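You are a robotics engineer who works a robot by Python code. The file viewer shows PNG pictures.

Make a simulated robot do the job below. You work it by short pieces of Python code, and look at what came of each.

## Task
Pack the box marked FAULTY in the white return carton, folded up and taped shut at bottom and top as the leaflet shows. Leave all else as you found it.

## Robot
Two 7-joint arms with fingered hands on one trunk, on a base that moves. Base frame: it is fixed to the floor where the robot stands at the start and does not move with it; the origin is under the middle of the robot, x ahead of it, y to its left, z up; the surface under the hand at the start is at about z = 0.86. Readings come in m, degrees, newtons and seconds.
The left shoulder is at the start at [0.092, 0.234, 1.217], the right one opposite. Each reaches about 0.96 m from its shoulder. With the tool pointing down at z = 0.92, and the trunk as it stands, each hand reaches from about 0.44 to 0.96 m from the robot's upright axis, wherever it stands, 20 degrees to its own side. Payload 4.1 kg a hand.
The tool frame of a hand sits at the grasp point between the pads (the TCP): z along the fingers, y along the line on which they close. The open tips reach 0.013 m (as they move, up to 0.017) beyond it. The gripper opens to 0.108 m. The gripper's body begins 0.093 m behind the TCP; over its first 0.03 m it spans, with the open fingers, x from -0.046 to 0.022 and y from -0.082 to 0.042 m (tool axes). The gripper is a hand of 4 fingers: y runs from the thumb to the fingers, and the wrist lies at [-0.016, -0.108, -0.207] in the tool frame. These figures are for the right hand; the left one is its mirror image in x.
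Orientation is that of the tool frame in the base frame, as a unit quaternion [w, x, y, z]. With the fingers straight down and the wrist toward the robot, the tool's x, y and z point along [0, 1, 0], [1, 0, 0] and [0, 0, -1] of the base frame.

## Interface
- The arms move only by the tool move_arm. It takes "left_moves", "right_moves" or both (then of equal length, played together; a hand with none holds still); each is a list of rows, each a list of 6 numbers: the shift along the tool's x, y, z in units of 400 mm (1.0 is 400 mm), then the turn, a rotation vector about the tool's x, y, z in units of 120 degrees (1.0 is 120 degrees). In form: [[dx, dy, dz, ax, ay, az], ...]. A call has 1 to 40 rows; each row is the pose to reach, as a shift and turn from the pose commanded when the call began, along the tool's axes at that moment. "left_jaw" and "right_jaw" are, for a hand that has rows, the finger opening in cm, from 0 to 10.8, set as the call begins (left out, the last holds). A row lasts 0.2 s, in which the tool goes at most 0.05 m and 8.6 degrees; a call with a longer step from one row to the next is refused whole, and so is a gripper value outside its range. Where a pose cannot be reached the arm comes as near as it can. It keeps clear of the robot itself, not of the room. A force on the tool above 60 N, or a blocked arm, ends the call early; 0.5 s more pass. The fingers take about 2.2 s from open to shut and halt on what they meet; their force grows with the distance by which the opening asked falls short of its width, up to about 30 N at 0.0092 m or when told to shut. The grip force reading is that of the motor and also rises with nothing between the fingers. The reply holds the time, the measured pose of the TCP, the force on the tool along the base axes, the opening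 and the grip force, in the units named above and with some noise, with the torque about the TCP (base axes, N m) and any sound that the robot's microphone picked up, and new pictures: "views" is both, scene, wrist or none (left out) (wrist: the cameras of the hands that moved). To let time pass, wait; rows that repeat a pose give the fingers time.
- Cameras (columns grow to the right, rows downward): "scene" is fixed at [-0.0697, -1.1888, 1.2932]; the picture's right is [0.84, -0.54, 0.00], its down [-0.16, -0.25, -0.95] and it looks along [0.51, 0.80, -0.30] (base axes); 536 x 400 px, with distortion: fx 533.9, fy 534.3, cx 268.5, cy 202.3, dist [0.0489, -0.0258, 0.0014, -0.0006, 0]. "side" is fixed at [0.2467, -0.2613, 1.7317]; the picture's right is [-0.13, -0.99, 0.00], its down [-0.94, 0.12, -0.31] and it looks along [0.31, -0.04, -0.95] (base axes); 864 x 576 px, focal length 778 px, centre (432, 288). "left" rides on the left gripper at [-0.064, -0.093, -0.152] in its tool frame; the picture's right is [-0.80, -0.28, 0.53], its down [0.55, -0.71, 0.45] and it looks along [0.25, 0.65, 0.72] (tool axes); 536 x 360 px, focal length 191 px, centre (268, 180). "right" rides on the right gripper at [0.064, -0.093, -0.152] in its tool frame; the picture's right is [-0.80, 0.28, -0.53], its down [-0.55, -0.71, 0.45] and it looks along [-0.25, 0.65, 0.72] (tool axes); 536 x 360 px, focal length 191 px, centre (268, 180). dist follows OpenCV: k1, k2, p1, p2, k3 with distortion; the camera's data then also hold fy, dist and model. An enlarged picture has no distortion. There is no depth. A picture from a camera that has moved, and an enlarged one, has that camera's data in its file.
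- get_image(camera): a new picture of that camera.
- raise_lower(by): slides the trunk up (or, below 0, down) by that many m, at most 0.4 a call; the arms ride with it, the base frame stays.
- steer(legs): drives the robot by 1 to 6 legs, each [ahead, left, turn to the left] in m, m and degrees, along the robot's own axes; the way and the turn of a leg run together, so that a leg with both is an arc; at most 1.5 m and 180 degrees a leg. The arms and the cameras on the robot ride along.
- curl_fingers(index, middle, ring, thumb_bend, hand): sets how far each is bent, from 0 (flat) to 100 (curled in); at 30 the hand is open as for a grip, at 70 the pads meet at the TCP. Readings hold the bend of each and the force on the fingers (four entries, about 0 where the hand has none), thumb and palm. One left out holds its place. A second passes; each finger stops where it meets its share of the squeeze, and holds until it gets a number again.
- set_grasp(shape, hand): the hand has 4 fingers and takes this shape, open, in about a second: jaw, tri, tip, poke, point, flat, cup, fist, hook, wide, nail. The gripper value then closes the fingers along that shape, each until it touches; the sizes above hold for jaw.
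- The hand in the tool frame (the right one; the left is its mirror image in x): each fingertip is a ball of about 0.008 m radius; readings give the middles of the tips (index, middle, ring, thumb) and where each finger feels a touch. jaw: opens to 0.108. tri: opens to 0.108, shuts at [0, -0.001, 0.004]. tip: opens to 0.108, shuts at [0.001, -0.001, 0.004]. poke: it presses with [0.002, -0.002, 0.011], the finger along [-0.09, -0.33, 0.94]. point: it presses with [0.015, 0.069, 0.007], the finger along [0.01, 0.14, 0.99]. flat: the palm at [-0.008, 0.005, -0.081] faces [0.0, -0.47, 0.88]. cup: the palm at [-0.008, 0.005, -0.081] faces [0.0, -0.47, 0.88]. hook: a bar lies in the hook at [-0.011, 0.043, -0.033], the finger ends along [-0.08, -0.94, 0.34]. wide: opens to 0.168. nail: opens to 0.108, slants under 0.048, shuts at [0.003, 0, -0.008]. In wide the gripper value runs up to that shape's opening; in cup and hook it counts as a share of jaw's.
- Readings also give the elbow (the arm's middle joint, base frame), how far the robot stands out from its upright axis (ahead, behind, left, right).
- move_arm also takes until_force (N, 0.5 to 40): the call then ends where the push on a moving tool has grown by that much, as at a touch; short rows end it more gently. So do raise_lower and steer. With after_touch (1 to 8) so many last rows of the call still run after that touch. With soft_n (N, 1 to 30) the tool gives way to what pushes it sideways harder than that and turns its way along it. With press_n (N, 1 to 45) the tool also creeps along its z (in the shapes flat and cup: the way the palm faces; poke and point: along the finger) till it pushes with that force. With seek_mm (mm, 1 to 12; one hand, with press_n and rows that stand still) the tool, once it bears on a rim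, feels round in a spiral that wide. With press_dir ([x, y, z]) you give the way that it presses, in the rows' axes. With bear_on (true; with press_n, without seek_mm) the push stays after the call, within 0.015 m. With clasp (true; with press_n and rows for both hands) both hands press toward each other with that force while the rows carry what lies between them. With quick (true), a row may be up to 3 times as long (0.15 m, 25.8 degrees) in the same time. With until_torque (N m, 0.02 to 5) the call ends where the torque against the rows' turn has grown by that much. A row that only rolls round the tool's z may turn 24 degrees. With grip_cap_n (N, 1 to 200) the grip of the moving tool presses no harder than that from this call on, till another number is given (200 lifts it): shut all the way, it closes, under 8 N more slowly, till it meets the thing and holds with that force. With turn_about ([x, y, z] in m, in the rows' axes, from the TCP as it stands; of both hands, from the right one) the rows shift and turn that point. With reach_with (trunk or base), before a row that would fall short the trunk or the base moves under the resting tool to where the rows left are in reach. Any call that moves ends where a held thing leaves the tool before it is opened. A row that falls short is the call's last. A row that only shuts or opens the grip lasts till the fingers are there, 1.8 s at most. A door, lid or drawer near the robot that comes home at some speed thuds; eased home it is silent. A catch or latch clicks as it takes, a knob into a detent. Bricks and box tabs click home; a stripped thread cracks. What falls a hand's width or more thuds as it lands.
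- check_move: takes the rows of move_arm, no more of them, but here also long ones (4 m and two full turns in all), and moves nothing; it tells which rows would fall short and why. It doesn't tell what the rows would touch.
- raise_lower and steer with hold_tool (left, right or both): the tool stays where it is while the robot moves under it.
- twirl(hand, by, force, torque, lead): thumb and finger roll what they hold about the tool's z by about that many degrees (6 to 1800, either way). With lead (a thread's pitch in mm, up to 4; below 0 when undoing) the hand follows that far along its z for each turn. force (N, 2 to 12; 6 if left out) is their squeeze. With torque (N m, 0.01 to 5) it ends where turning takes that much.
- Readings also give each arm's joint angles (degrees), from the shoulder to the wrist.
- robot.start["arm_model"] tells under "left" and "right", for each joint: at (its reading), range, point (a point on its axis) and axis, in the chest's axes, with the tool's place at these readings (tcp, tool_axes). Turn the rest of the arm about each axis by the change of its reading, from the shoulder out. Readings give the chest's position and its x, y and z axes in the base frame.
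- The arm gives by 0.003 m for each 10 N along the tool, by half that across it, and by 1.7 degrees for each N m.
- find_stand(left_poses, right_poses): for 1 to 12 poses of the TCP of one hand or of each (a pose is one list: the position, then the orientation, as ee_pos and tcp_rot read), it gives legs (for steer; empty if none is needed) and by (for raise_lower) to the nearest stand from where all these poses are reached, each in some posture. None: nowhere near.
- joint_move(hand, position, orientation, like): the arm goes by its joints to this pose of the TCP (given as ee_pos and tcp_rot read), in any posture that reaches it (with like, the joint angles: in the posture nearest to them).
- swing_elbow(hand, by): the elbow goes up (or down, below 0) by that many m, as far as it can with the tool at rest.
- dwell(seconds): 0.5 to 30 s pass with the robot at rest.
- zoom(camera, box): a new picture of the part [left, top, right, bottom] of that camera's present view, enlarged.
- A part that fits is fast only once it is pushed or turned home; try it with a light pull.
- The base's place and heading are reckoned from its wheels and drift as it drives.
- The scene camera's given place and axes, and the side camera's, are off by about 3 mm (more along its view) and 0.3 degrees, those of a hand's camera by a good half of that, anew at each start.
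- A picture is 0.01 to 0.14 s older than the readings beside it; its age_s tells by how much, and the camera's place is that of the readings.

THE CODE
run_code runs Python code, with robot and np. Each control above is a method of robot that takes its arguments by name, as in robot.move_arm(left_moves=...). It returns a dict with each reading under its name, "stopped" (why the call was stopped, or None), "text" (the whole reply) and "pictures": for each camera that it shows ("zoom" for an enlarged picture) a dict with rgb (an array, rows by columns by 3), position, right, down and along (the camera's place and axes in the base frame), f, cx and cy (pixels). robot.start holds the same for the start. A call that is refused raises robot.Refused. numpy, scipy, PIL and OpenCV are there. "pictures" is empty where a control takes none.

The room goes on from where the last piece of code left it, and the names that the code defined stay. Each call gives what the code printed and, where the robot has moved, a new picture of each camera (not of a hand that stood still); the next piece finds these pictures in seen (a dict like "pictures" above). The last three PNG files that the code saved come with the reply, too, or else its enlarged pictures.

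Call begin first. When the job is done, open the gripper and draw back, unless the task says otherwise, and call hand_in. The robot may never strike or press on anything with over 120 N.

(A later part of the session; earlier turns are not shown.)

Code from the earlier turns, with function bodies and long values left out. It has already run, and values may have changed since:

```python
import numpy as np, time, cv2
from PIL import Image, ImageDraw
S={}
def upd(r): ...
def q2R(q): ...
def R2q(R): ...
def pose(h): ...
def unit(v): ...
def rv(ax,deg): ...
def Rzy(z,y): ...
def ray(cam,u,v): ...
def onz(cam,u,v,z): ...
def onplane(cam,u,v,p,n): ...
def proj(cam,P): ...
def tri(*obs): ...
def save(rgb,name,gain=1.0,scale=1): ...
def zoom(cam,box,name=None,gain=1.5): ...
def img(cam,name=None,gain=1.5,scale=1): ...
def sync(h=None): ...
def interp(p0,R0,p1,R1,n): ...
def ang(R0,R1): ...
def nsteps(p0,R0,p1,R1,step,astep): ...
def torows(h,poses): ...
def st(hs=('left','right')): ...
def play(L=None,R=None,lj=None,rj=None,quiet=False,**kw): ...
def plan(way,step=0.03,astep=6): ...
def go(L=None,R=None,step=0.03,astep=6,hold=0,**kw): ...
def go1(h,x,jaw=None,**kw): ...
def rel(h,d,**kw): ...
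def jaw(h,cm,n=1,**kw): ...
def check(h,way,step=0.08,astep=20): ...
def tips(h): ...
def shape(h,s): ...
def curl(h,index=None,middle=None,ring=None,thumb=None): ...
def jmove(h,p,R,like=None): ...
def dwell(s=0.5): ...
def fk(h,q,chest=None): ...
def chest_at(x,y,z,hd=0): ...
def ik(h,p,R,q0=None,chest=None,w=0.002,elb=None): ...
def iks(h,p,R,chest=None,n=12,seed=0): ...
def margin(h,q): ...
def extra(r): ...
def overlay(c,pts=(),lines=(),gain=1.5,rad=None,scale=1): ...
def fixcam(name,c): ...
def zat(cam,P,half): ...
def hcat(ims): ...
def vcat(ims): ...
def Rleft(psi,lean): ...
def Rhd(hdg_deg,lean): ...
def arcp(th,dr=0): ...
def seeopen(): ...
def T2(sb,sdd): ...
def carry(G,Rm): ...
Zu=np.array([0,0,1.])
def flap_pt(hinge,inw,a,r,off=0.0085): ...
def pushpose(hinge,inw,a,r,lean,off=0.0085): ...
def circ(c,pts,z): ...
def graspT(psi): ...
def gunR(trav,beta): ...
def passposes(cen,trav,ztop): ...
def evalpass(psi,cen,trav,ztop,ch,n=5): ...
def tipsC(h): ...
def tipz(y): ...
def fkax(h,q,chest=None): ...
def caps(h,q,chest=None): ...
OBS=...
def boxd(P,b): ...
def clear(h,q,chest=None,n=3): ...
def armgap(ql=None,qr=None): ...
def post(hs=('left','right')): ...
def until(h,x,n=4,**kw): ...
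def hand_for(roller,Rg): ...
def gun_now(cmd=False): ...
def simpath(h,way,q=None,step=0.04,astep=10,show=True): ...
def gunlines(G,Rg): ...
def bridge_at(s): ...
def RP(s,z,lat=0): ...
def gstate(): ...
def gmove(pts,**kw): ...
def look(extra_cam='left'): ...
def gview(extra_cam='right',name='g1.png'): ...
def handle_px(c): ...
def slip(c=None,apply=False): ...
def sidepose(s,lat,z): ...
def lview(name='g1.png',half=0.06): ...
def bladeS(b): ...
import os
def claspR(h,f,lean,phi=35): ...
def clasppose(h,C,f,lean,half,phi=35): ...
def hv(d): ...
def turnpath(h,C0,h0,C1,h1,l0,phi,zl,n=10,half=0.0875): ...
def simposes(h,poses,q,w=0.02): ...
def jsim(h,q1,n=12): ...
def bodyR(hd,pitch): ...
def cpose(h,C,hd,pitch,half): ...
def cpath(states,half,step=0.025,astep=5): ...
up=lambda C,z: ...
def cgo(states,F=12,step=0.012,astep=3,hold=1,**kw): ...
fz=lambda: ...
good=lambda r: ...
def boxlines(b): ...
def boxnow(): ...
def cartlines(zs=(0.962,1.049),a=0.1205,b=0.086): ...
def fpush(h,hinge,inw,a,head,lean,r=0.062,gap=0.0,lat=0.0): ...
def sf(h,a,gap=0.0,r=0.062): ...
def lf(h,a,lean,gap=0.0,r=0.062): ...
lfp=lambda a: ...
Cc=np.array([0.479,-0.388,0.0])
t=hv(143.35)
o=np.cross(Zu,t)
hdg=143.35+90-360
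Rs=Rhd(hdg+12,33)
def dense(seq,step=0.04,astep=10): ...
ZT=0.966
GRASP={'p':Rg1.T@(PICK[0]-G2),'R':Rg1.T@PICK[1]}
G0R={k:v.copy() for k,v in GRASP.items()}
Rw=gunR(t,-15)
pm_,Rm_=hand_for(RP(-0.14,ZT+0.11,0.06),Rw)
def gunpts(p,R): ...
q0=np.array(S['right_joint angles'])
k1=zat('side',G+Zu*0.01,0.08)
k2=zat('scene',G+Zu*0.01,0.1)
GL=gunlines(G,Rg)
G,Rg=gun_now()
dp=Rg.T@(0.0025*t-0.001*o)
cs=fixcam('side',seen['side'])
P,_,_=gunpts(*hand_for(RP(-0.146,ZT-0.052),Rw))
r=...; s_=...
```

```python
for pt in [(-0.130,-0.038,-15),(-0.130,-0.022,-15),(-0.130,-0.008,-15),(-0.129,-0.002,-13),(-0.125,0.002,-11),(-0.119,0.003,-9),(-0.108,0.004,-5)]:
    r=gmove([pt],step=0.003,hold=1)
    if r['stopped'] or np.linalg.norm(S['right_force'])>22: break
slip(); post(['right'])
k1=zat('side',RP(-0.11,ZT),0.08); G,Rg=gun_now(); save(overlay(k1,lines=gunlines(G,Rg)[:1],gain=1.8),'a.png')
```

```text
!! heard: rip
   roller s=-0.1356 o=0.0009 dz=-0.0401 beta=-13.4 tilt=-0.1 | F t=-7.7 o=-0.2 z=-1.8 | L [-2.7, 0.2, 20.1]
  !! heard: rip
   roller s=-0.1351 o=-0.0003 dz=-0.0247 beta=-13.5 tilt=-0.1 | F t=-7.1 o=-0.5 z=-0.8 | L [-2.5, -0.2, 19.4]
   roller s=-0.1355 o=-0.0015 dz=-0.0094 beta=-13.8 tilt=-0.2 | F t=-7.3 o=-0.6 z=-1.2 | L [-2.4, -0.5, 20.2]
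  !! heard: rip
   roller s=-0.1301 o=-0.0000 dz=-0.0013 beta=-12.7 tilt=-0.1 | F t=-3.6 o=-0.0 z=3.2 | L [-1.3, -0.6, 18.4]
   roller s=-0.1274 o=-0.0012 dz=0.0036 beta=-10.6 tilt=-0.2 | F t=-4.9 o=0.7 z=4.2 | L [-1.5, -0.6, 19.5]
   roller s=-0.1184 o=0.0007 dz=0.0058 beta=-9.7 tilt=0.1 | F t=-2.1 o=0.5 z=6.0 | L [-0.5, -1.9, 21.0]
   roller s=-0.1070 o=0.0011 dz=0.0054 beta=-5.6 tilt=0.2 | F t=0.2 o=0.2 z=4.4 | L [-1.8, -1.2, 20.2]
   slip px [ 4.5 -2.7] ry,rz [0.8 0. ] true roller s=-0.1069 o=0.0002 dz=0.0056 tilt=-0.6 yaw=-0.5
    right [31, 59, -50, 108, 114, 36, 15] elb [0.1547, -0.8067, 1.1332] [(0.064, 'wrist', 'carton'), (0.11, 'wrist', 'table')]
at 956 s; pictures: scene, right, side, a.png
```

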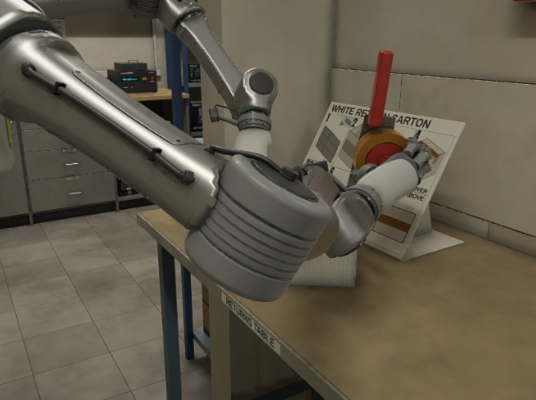

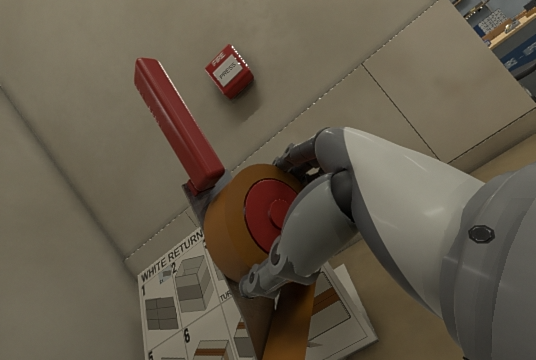

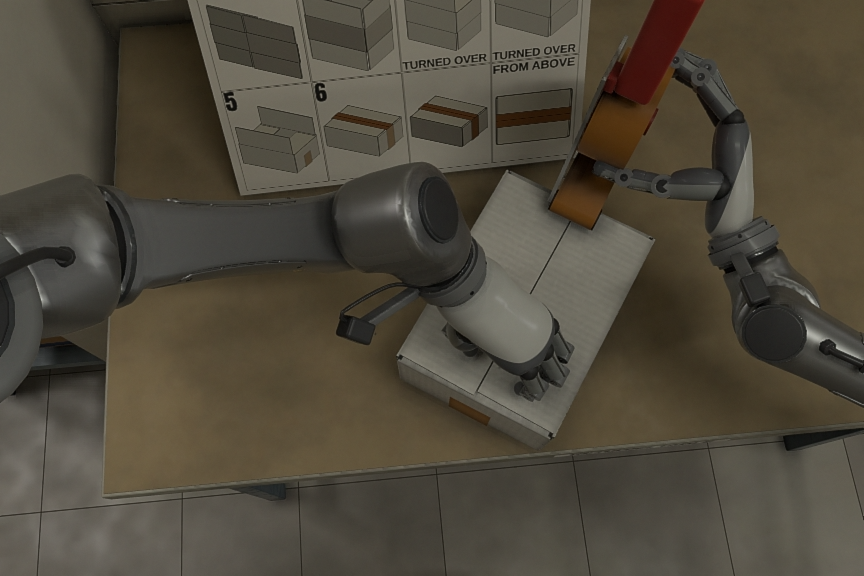

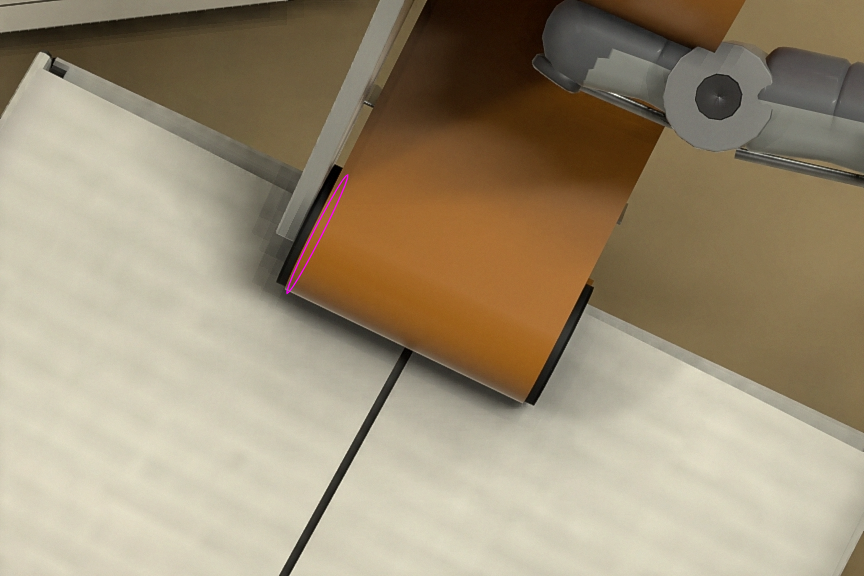

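```python
G,Rg=gun_now(); dp=-Rg.T@(0.002*t+0.0055*Zu); GRASP['p']=GRASP['p']+dp; G0R['p']=G0R['p']+dp
for pt in [(-0.107,0.0055,-5),(-0.117,0.005,-6),(-0.100,0.0055,-5),(-0.085,0.0055,-4),(-0.07,0.0055,-3),(-0.055,0.0055,-2),(-0.04,0.0055,-1),(-0.025,0.0055,0),(-0.01,0.0055,0)]:
    r=gmove([pt],step=0.004,hold=1)
    if r['stopped'] or np.linalg.norm(S['right_force'])>22: break
slip(); post(['right']); print(armgap())
k1=zat('side',RP(-0.05,ZT),0.13); save(overlay(k1,gain=1.8),'a.png')
```

```text
roller s=-0.1064 o=0.0007 dz=0.0099 beta=-6.1 tilt=0.1 | F t=-1.2 o=1.8 z=12.2 | L [-0.8, -0.9, 20.1]
   roller s=-0.1135 o=0.0011 dz=0.0088 beta=-7.4 tilt=0.2 | F t=0.6 o=-0.5 z=11.6 | L [-1.5, -2.0, 19.2]
  !! heard: rip
   roller s=-0.0996 o=-0.0017 dz=0.0107 beta=-5.8 tilt=-0.1 | F t=-1.1 o=-0.4 z=10.6 | L [-1.0, -0.9, 20.1]
   roller s=-0.0858 o=-0.0004 dz=0.0100 beta=-4.7 tilt=0.2 | F t=-0.9 o=0.9 z=10.5 | L [-1.0, -0.6, 19.9]
  !! heard: rip
   roller s=-0.0687 o=0.0002 dz=0.0105 beta=-4.0 tilt=-0.1 | F t=-0.9 o=-0.3 z=11.3 | L [-0.8, -1.3, 20.2]
  !! heard: rip
   roller s=-0.0542 o=-0.0000 dz=0.0098 beta=-3.1 tilt=0.0 | F t=-2.1 o=-0.3 z=11.5 | L [-1.9, -1.5, 19.8]
  !! heard: rip
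   roller s=-0.0389 o=-0.0008 dz=0.0100 beta=-2.0 tilt=-0.2 | F t=-0.6 o=0.3 z=10.7 | L [-1.5, -1.0, 20.7]
   roller s=-0.0236 o=-0.0008 dz=0.0105 beta=-0.7 tilt=-0.1 | F t=-0.7 o=0.5 z=12.0 | L [-0.7, -0.6, 20.8]
  !! heard: rip
   roller s=-0.0096 o=-0.0022 dz=0.0100 beta=-0.6 tilt=-0.1 | F t=-1.5 o=-0.2 z=12.3 | L [-0.8, -2.0, 20.0]
   slip px [-0.9 -3.3] ry,rz [1.1 0. ] true roller s=-0.0094 o=-0.0033 dz=0.0103 tilt=-1.1 yaw=-0.3
    right [26, 58, -53, 122, 116, 46, 0] elb [0.132, -0.8054, 1.1157] [(0.06, 'wrist', 'carton'), (0.102, 'wrist', 'table')]
(0.171, 'wrist', 'cam')
at 969 s; pictures: scene, right, side, a.png
```

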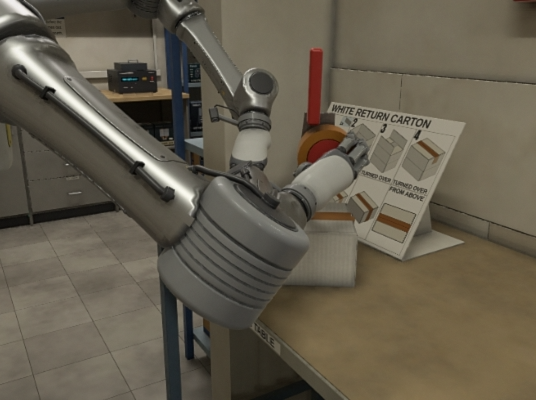

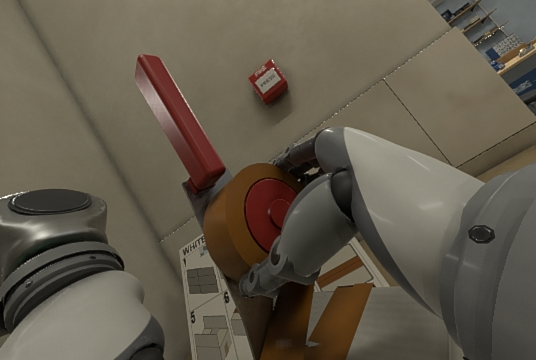

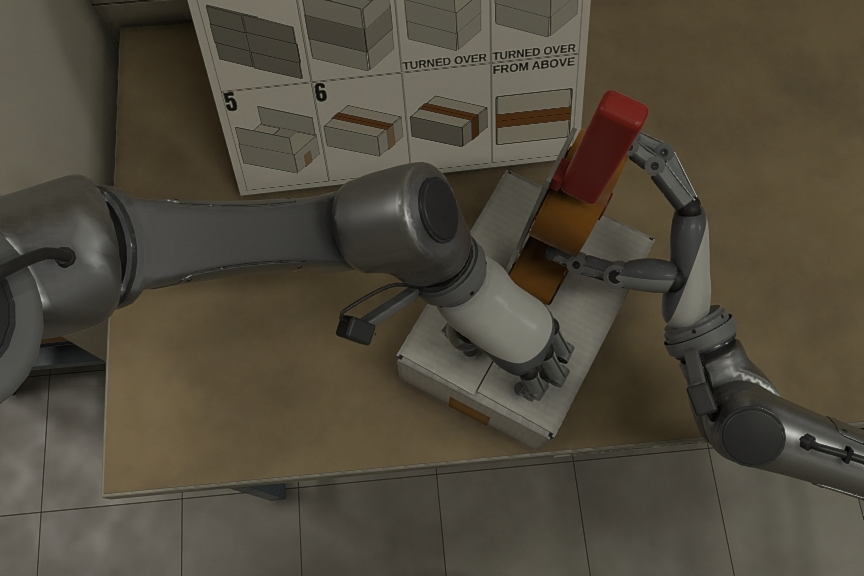

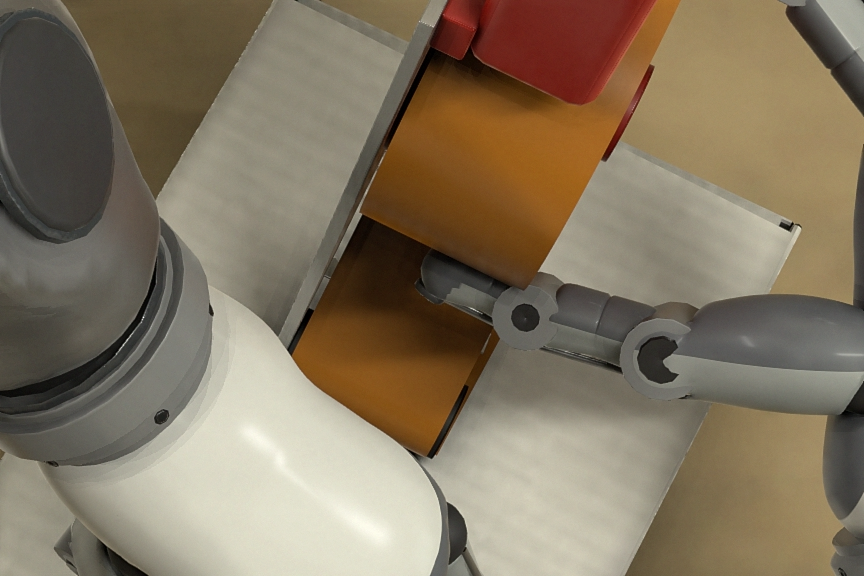

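```python
sync('left'); p,R=pose('left')
until('left',(p+[0,0,0.04],None),step=0.008); sync('left')
sp=sidepose(0.03,-0.068,ZT+0.010)
go(L=[(RP(0.085,ZT+0.06,-0.07),Rhd(hdg+6,15)),(sp[0]+[0,0,0.035]+t*0.015-o*0.008,Rs)],lj=0.6,hold=3); post(['left'])
go(L=(sp[0]+[0,0,0.003],Rs),step=0.008,hold=1)
r=go(L=(None,None),hold=9,press_n=24,press_dir=[float(x) for x in Rs.T@(-Zu)],bear_on=True)
T=tips('left'); print(((T-Cc)@t).round(4),((T-Cc)@o).round(4),T[:,2]); gstate(); post(['left'])
lview('a.png',0.09)
```

```text
L p=[ 0.4135 -0.3403  1.0083] err_mm=[ 1.6  1.5 -8.2] aerr=0.1 F=[-0.1, 0.2, 0.2] T=[0.01, -0.02, -0.01] open=0.0518 ff=[0.1, 0.1, 0.0, 0.1, 0.0, 0.1]
 L p=[ 0.4875 -0.3036  1.016 ] err_mm=[ 0.4 -0.8 -1.6] aerr=0.1 F=[0.1, 0.4, 0.3] T=[0.01, 0.03, -0.02] open=0.0061 ff=[0.1, 0.0, 0.0, 0.0, 0.0, 0.0]
    left [82, 37, -112, 73, 10, 59, 55] elb [0.3613, 0.0812, 1.2891] [(0.113, 'fore', 'pillar'), (0.143, 'j6', 'pillar')]
 L p=[ 0.492  -0.3179  0.9858] err_mm=[-2.3  0.2  0.2] aerr=0.1 F=[0.2, 0.9, -1.1] T=[-0.02, -0.03, -0.01] open=0.0061 ff=[0.0, 0.0, 0.1, 0.0, 0.0, 0.1]
 L p=[ 0.4935 -0.3164  0.9789] err_mm=[0. 0. 0.] aerr=0.0 F=[0.7, 2.1, 28.7] T=[0.08, 0.11, 0.0] open=0.007 ff=[0.0, 0.1, 0.0, 0.0, 29.4, 0.0]
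[0.0367 0.0188 0.0015 0.0339] [-0.0535 -0.0564 -0.0645 -0.0701] [0.9817 0.9806 0.9857 0.9738]
   roller s=-0.0093 o=-0.0010 dz=0.0098 beta=-0.6 tilt=-0.3 | F t=-0.1 o=-0.2 z=11.1 | L [0.7, 2.1, 28.7]
    left [78, 31, -112, 64, 11, 62, 54] elb [0.3613, 0.0533, 1.252] [(0.123, 'fore', 'pillar'), (0.124, 'cam', 'carton')]
at 977 s; pictures: scene, left, side, a.png
```

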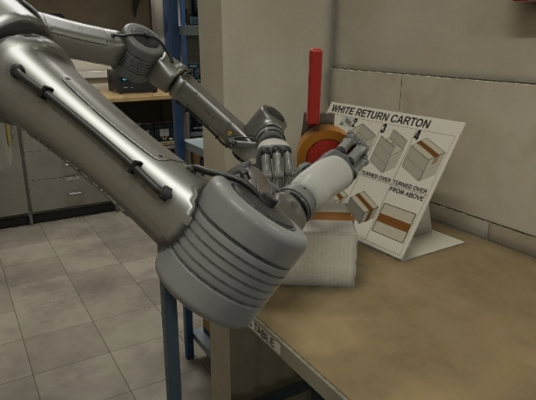

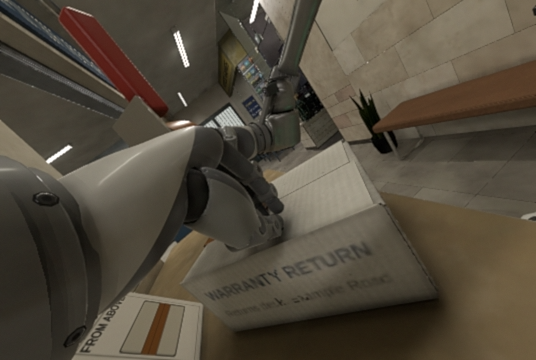

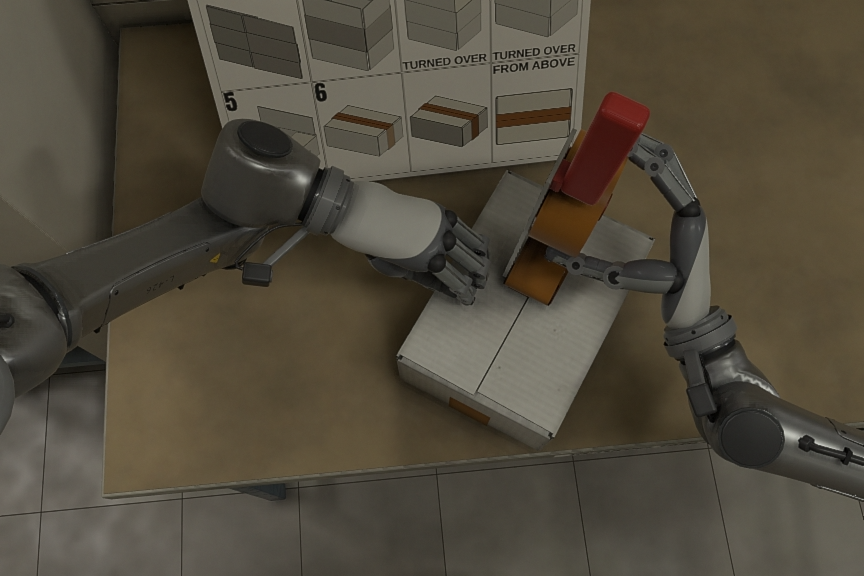

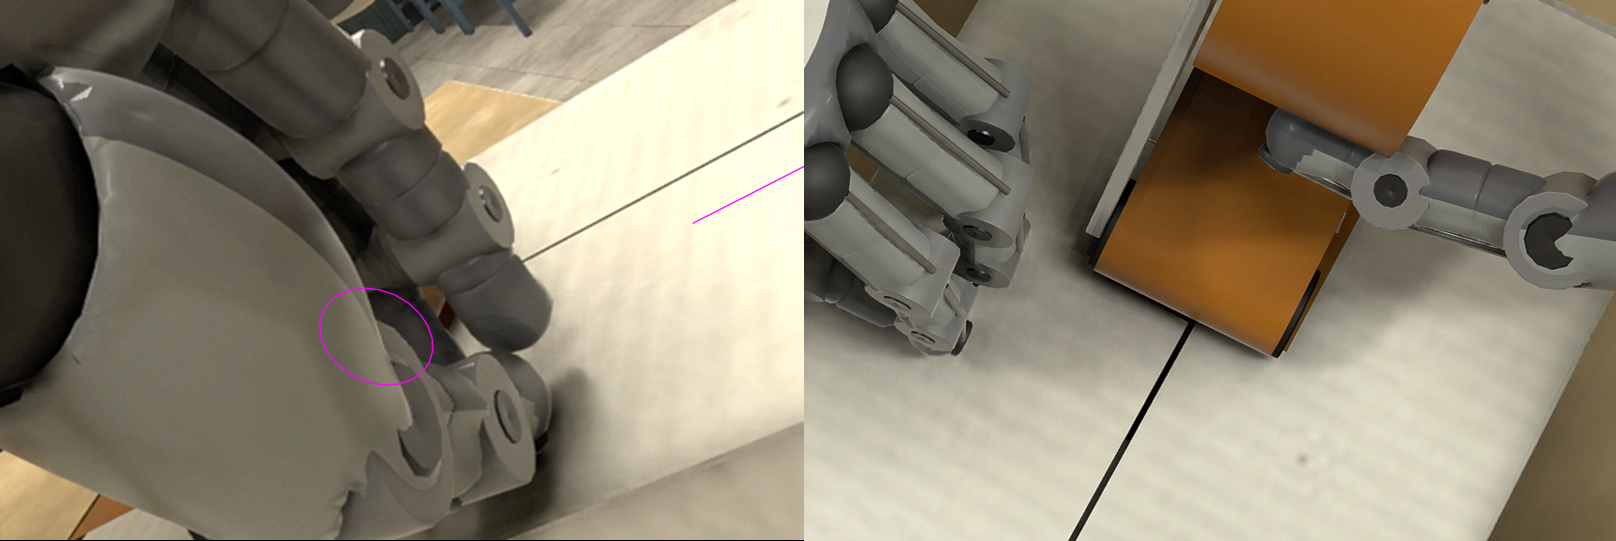

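```python
LAT=0.0005
for s_ in np.arange(0.005,0.111,0.015):
    r=gmove([(s_,0.006,40*max(s_,0)/0.11)],step=0.004,astep=2,hold=1)
    if r['stopped'] or np.linalg.norm(S['right_force'])>22: break
slip(); post(['right']); print(armgap())
lview('a.png',0.07)
```

```text
!! heard: rip
   roller s=0.0068 o=0.0007 dz=0.0104 beta=1.0 tilt=-0.0 | F t=-1.4 o=-0.4 z=9.5 | L [-3.2, 1.3, 25.0]
  !! heard: rip
   roller s=0.0205 o=0.0015 dz=0.0098 beta=7.1 tilt=-0.2 | F t=-0.4 o=1.0 z=10.0 | L [-2.8, -0.8, 25.6]
   roller s=0.0352 o=0.0008 dz=0.0090 beta=12.6 tilt=0.1 | F t=-0.3 o=-0.5 z=10.5 | L [-2.2, 0.2, 26.2]
  !! heard: rip
   roller s=0.0503 o=0.0018 dz=0.0089 beta=18.1 tilt=0.2 | F t=-1.9 o=-0.3 z=10.0 | L [-3.0, -0.8, 22.9]
  !! heard: rip
   roller s=0.0653 o=0.0014 dz=0.0088 beta=23.9 tilt=-0.0 | F t=-1.3 o=-0.9 z=9.9 | L [-3.9, -0.5, 24.4]
  !! heard: rip
   roller s=0.0806 o=0.0020 dz=0.0096 beta=29.5 tilt=0.1 | F t=-0.3 o=-1.2 z=9.2 | L [-3.4, -1.2, 24.5]
   roller s=0.0940 o=0.0021 dz=0.0089 beta=35.1 tilt=0.1 | F t=-0.7 o=1.0 z=7.5 | L [-4.1, -0.4, 24.8]
  !! heard: rip
   roller s=0.1097 o=0.0012 dz=0.0092 beta=40.4 tilt=-0.2 | F t=-0.1 o=-1.4 z=7.8 | L [-2.7, -0.7, 24.4]
   slip px [-4.4 -4. ] ry,rz [1.5 0. ] true roller s=0.1101 o=-0.0002 dz=0.0093 tilt=-0.7 yaw=-1.1
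    right [18, 51, -66, 135, 78, 50, -32] elb [0.0957, -0.7797, 1.0555] [(0.057, 'wrist', 'carton'), (0.116, 'wrist', 'table')]
(0.318, 'cam', 'wrist')
at 989 s; pictures: scene, right, side, a.png
```

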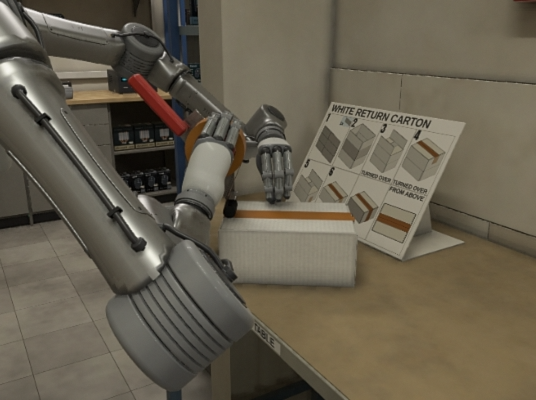

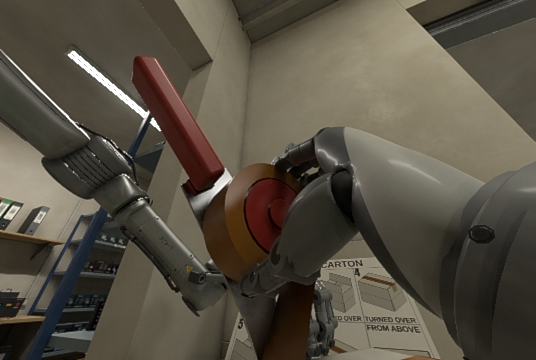

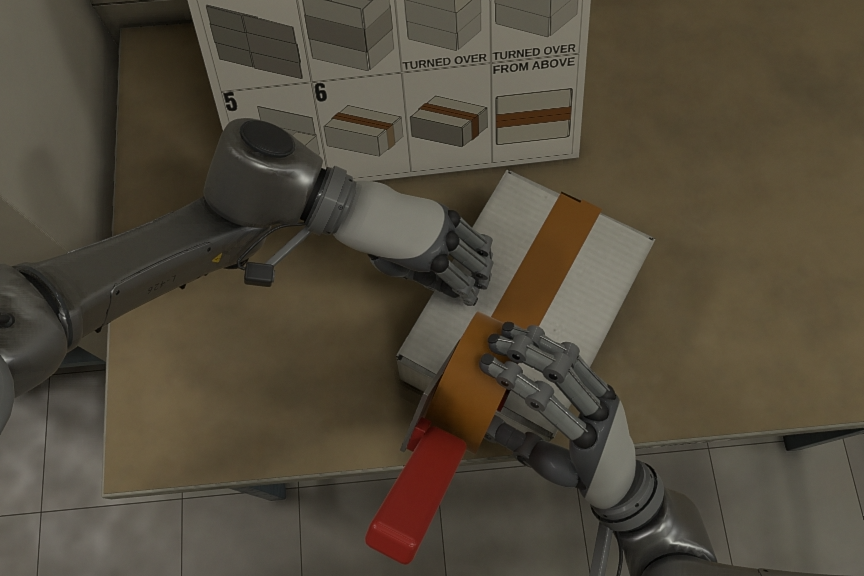

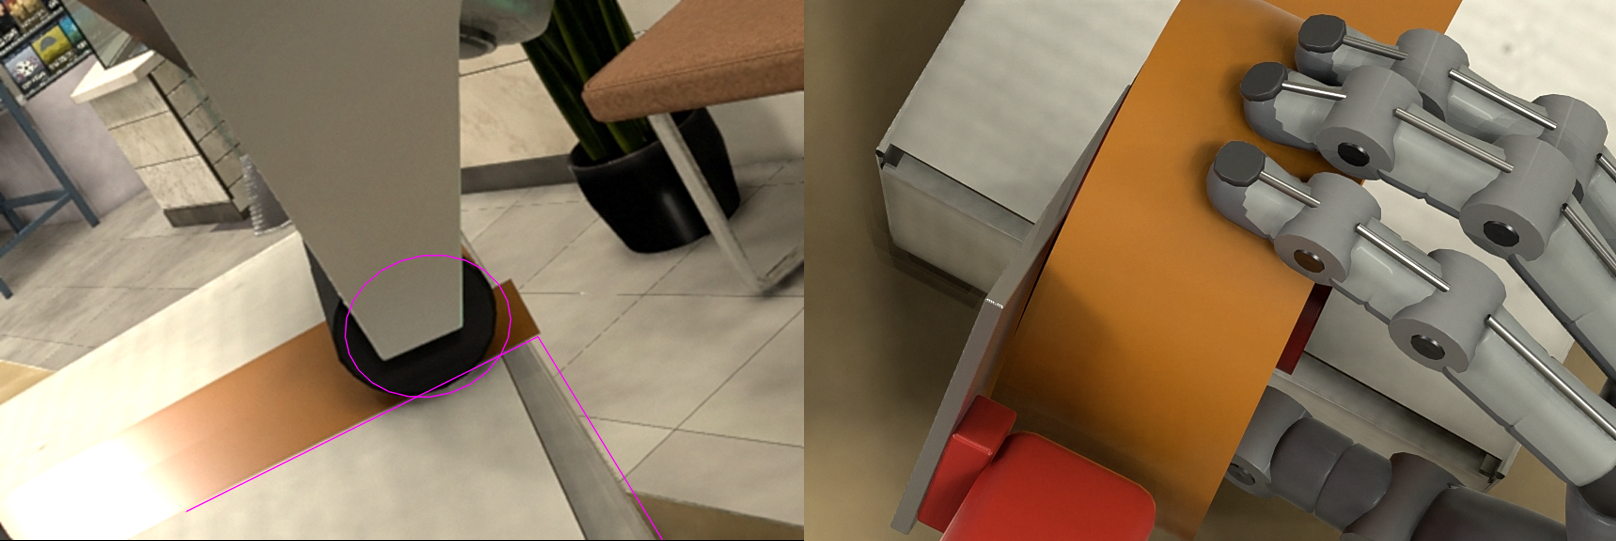

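```python
for pt in [(0.121,0.004,45),(0.128,0.000,49),(0.131,-0.008,52)]:
    r=gmove([pt],step=0.003,astep=2,hold=2)
sN=0.131
for i in range(4):
    F=np.array(S['right_mean force'])@t; print('F',round(F,1),sN)
    if F>6: break
    sN-=0.002; gmove([(sN,-0.010,52)],hold=3)
for dz_ in (-0.022,-0.034,-0.046,-0.056,-0.064):
    r=gmove([(sN,dz_,52)],step=0.003,hold=2)
    if r['stopped'] or np.linalg.norm(S['right_force'])>22: break
slip(); post(['right'])
lview('a.png',0.09)
```

```text
roller s=0.1199 o=0.0022 dz=0.0069 beta=46.1 tilt=-0.3 | F t=-0.5 o=0.1 z=9.9 | L [-3.1, -0.9, 23.7]
   roller s=0.1304 o=0.0015 dz=0.0004 beta=48.9 tilt=0.1 | F t=3.8 o=0.3 z=5.3 | L [-2.9, -3.4, 23.6]
  !! heard: rip
   roller s=0.1348 o=0.0003 dz=-0.0104 beta=51.2 tilt=0.4 | F t=3.5 o=0.7 z=-1.9 | L [-1.8, -1.8, 21.4]
F 4.5 0.131
   roller s=0.1333 o=0.0013 dz=-0.0123 beta=51.0 tilt=0.4 | F t=6.5 o=0.7 z=1.6 | L [-0.7, -1.8, 25.3]
F 6.6 0.129
  !! heard: rip
   roller s=0.1340 o=0.0015 dz=-0.0238 beta=51.0 tilt=0.5 | F t=6.6 o=1.7 z=0.0 | L [-2.1, -2.6, 24.0]
   roller s=0.1342 o=0.0018 dz=-0.0364 beta=51.0 tilt=0.5 | F t=6.7 o=-0.8 z=0.4 | L [-1.8, -1.8, 22.0]
  !! heard: rip
   roller s=0.1341 o=0.0016 dz=-0.0484 beta=51.0 tilt=0.5 | F t=5.9 o=1.1 z=0.6 | L [0.1, -2.2, 26.1]
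  !! heard: snap, rip
   roller s=0.1320 o=0.0012 dz=-0.0576 beta=51.0 tilt=0.4 | F t=5.9 o=-0.9 z=0.3 | L [-0.9, -1.8, 23.5]
   roller s=0.1333 o=0.0020 dz=-0.0659 beta=51.2 tilt=0.4 | F t=5.2 o=0.6 z=0.0 | L [-0.7, -2.4, 23.0]
   slip px [ 2. -9.] ry,rz [3. 0.] true roller s=0.1342 o=-0.0009 dz=-0.0658 tilt=-0.0 yaw=-3.1
    right [17, 46, -77, 123, 59, 55, -31] elb [0.0868, -0.754, 1.0255] [(0.06, 'wrist', 'carton'), (0.075, 'wrist', 'table')]
at 1004 s; pictures: scene, right, side, a.png
```

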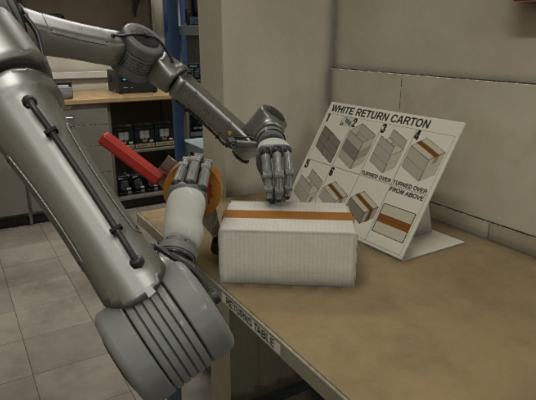

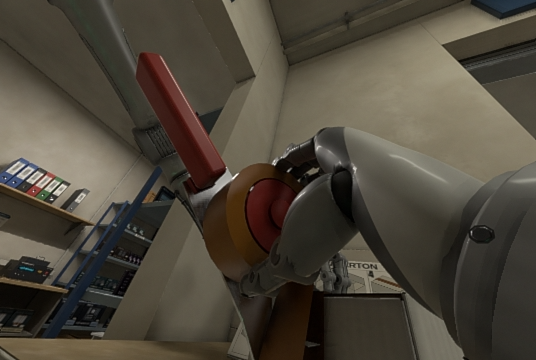

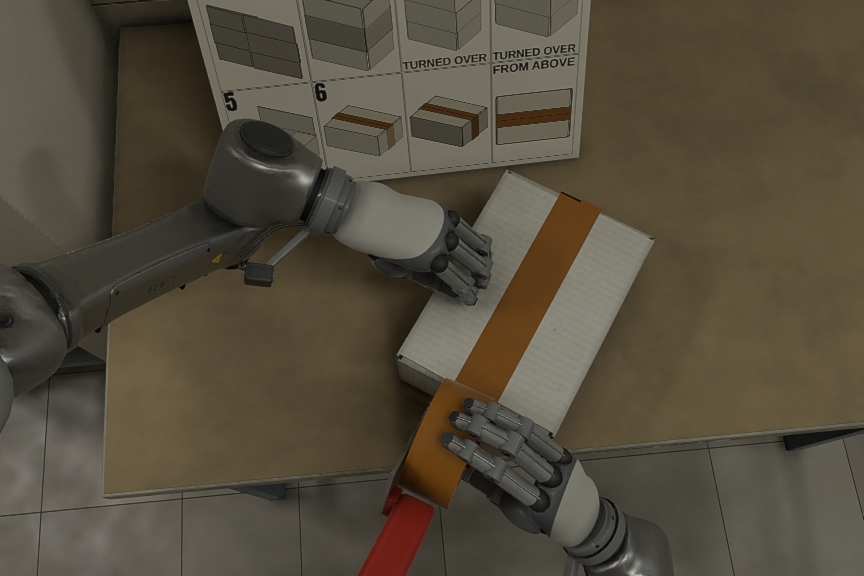

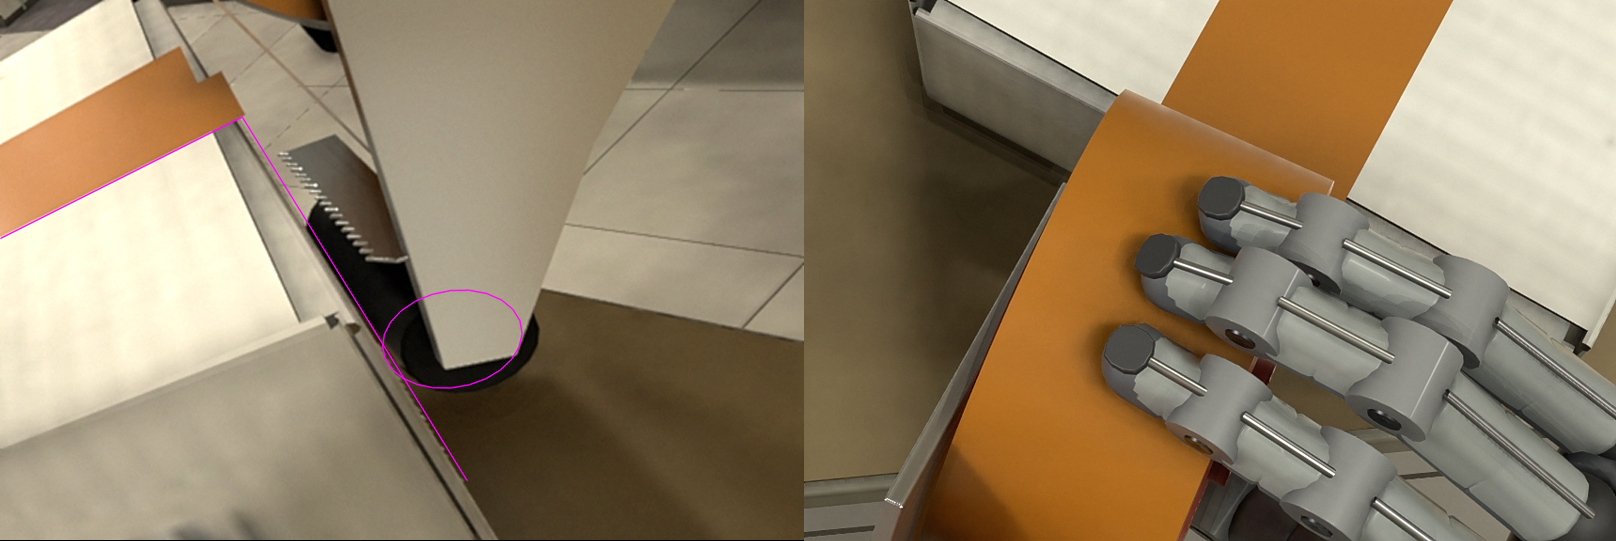

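```python
k1=zat('right',RP(0.1225,ZT-0.04,0.01),0.08); k2=zat('scene',RP(0.125,ZT-0.04),0.07); k3=zat('left',RP(0.125,ZT-0.04,-0.02),0.06)
save(hcat([overlay(k1,gain=3.0,scale=1.3),overlay(k2,gain=2.0,scale=1.2),overlay(k3,gain=2.2,scale=1.3)]),'a.png')
```

```text
at 1004 s; pictures: none, as the robot has not moved
```

```python
print(os.path.abspath('a.png'),os.path.getsize('a.png'),Image.open('a.png').size)
save(overlay(k1,gain=3.0,scale=1.6),'n1.png'); save(overlay(k2,gain=2.0,scale=1.6),'n2.png'); save(overlay(k3,gain=2.2,scale=1.6),'n3.png')
```

```text
/workdir/runs/start0/a.png 1103330 (2037, 475)
at 1004 s; pictures: n1.png, n2.png, n3.png
```

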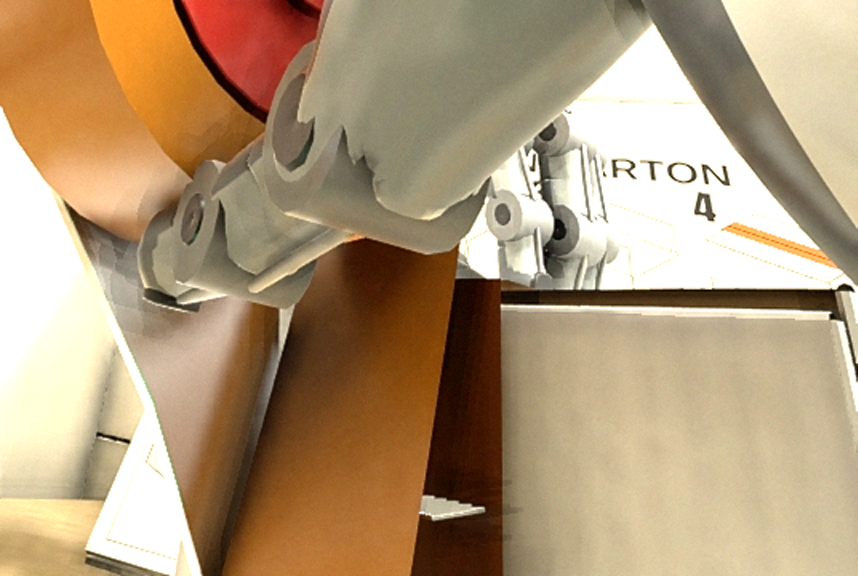

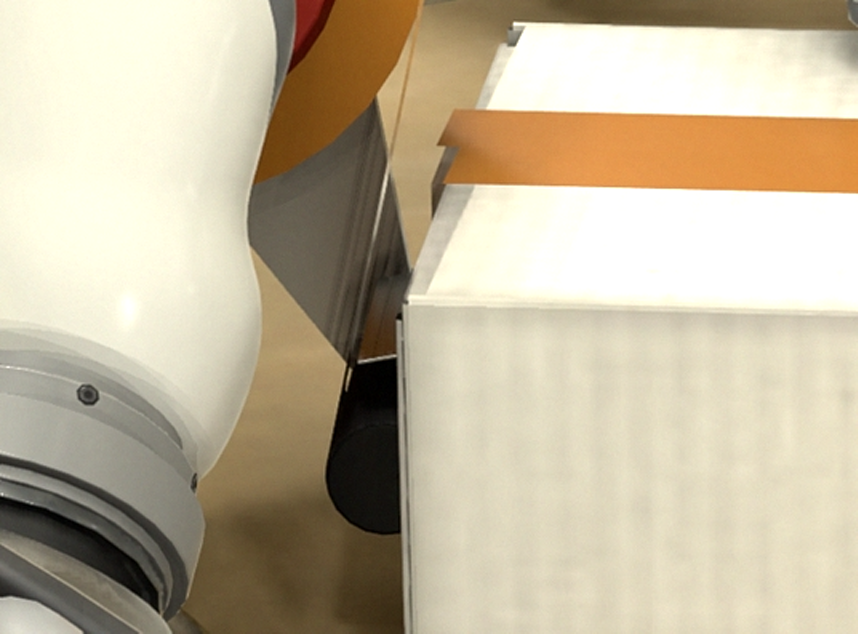

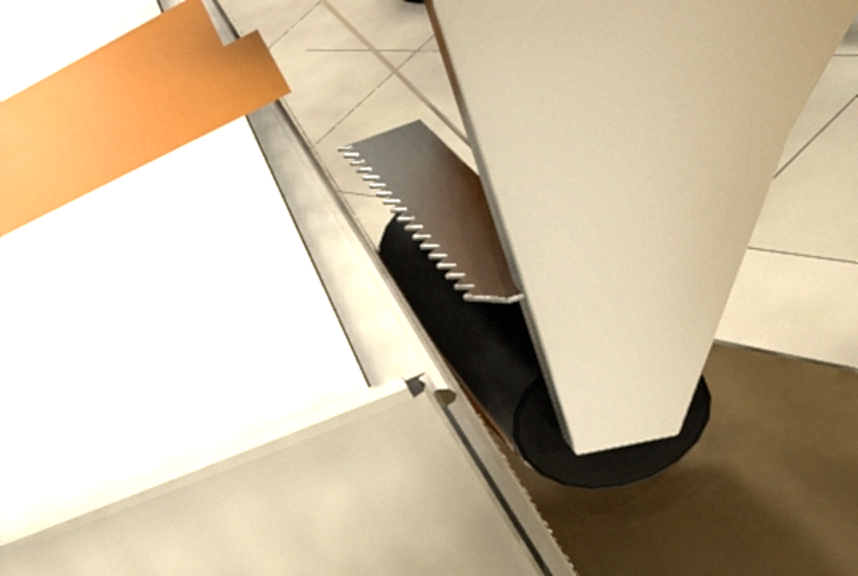

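```python
for b_,s_ in ((49,0.130),(47,0.131),(45,0.132),(43,0.1325),(41,0.133),(39.5,0.1335)):
    r=gmove([(s_,-0.064,b_)],astep=1,hold=2)
    if 'snap' in r['text'] or np.array(S['right_mean force'])@t>9: break
k2=zat('scene',RP(0.125,ZT-0.04),0.07); k3=zat('left',RP(0.125,ZT-0.04,-0.02),0.06)
save(hcat([overlay(k2,gain=2.0,scale=1.2),overlay(k3,gain=2.2,scale=1.3)]),'n1.png')
```

```text
roller s=0.1330 o=0.0009 dz=-0.0659 beta=48.4 tilt=0.3 | F t=4.7 o=0.1 z=-0.6 | L [-0.4, -2.0, 24.1]
   roller s=0.1339 o=0.0001 dz=-0.0660 beta=46.4 tilt=0.3 | F t=3.2 o=0.2 z=-0.7 | L [-0.6, -1.3, 25.2]
   roller s=0.1347 o=0.0017 dz=-0.0653 beta=44.4 tilt=0.3 | F t=3.1 o=-0.5 z=-0.5 | L [0.2, -0.8, 26.8]
  !! heard: snap
   roller s=0.1345 o=0.0005 dz=-0.0645 beta=42.7 tilt=0.2 | F t=3.9 o=0.0 z=-0.8 | L [-1.4, -2.1, 23.4]
at 1009 s; pictures: scene, right, side, n1.png
```

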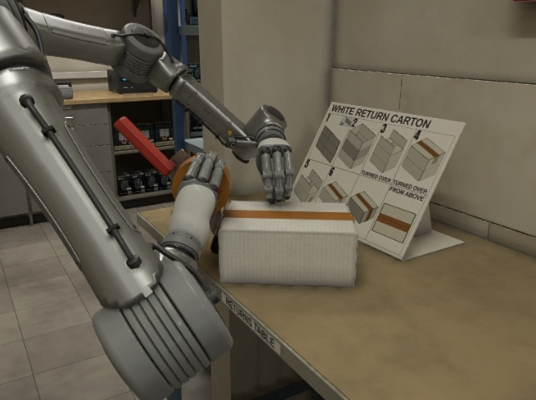

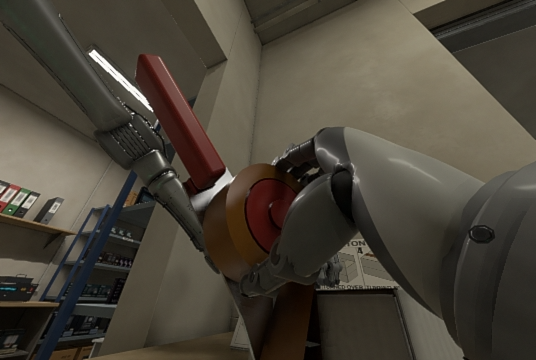

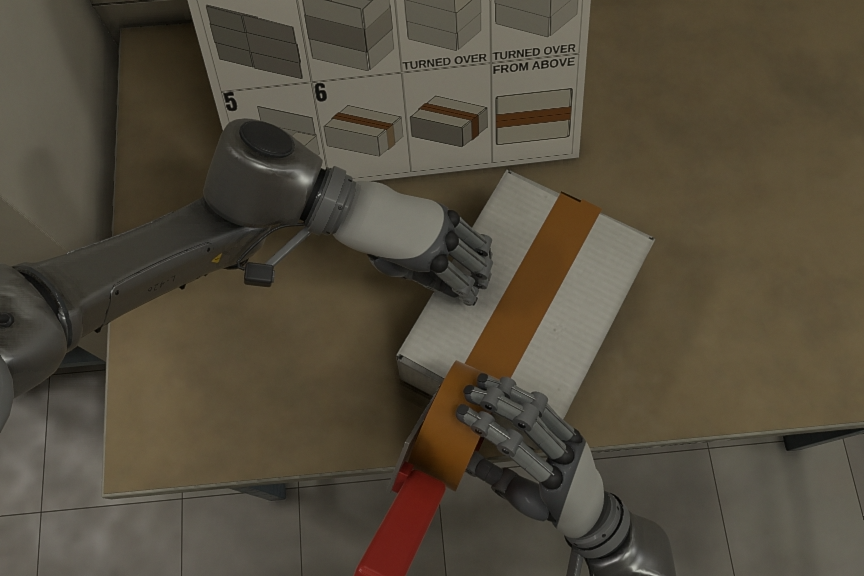

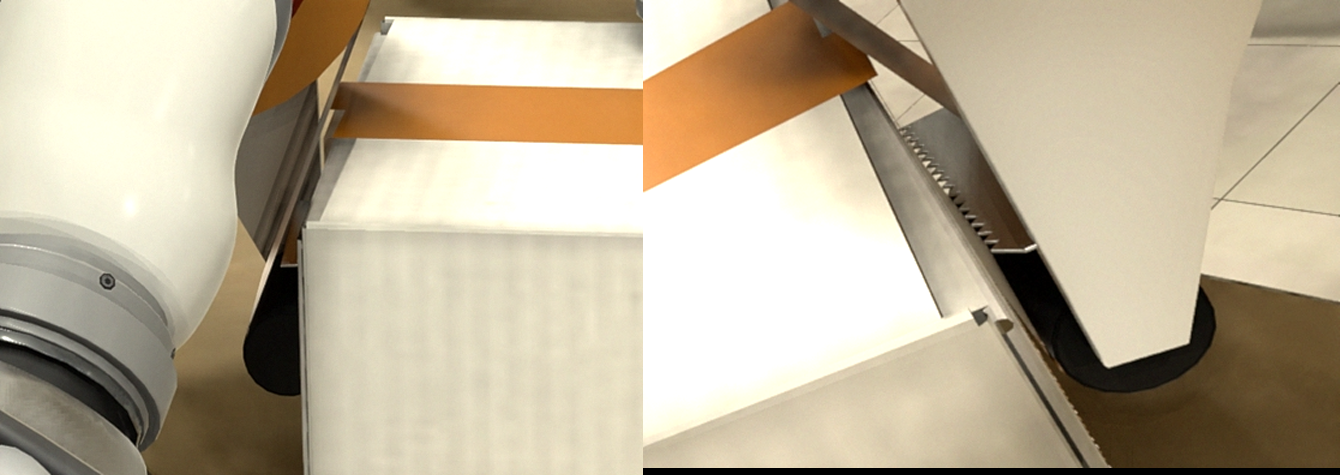

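```python
gmove([(0.142,-0.064,43)],step=0.003,hold=2)
gmove([(0.165,-0.062,43)],step=0.005,hold=2)
if np.linalg.norm(np.array(S['right_mean force'])+[0,0,3.9])<2.5:
    gmove([(0.18,-0.03,43),(0.17,0.04,30)],step=0.012,hold=1); post(['right'])
    k1=zat('right',RP(0.1225,ZT-0.04,0.0),0.1); k2=zat('side',RP(0.1225,ZT-0.04),0.1)
    save(hcat([overlay(k1,gain=2.2,scale=1.4),overlay(k2,gain=2.0)]),'n1.png'); slip()
```

```text
roller s=0.1426 o=0.0006 dz=-0.0641 beta=43.2 tilt=0.2 | F t=-0.1 o=0.3 z=-1.3 | L [-3.7, 0.4, 24.0]
   roller s=0.1649 o=0.0009 dz=-0.0624 beta=43.2 tilt=0.2 | F t=0.5 o=-0.5 z=-0.3 | L [-0.4, -2.0, 23.6]
   roller s=0.1697 o=0.0006 dz=0.0389 beta=30.2 tilt=0.0 | F t=0.5 o=-0.0 z=-0.5 | L [-0.8, -1.6, 24.7]
    right [-7, 30, -38, 144, 95, 17, -47] elb [-0.0536, -0.6792, 0.9559] [(0.099, 'wrist', 'carton'), (0.176, 'wrist', 'table')]
   slip px [-4.2 -3.1] ry,rz [1.2 0. ] true roller s=0.1700 o=-0.0005 dz=0.0390 tilt=-0.5 yaw=-1.0
at 1017 s; pictures: scene, right, side, n1.png
```

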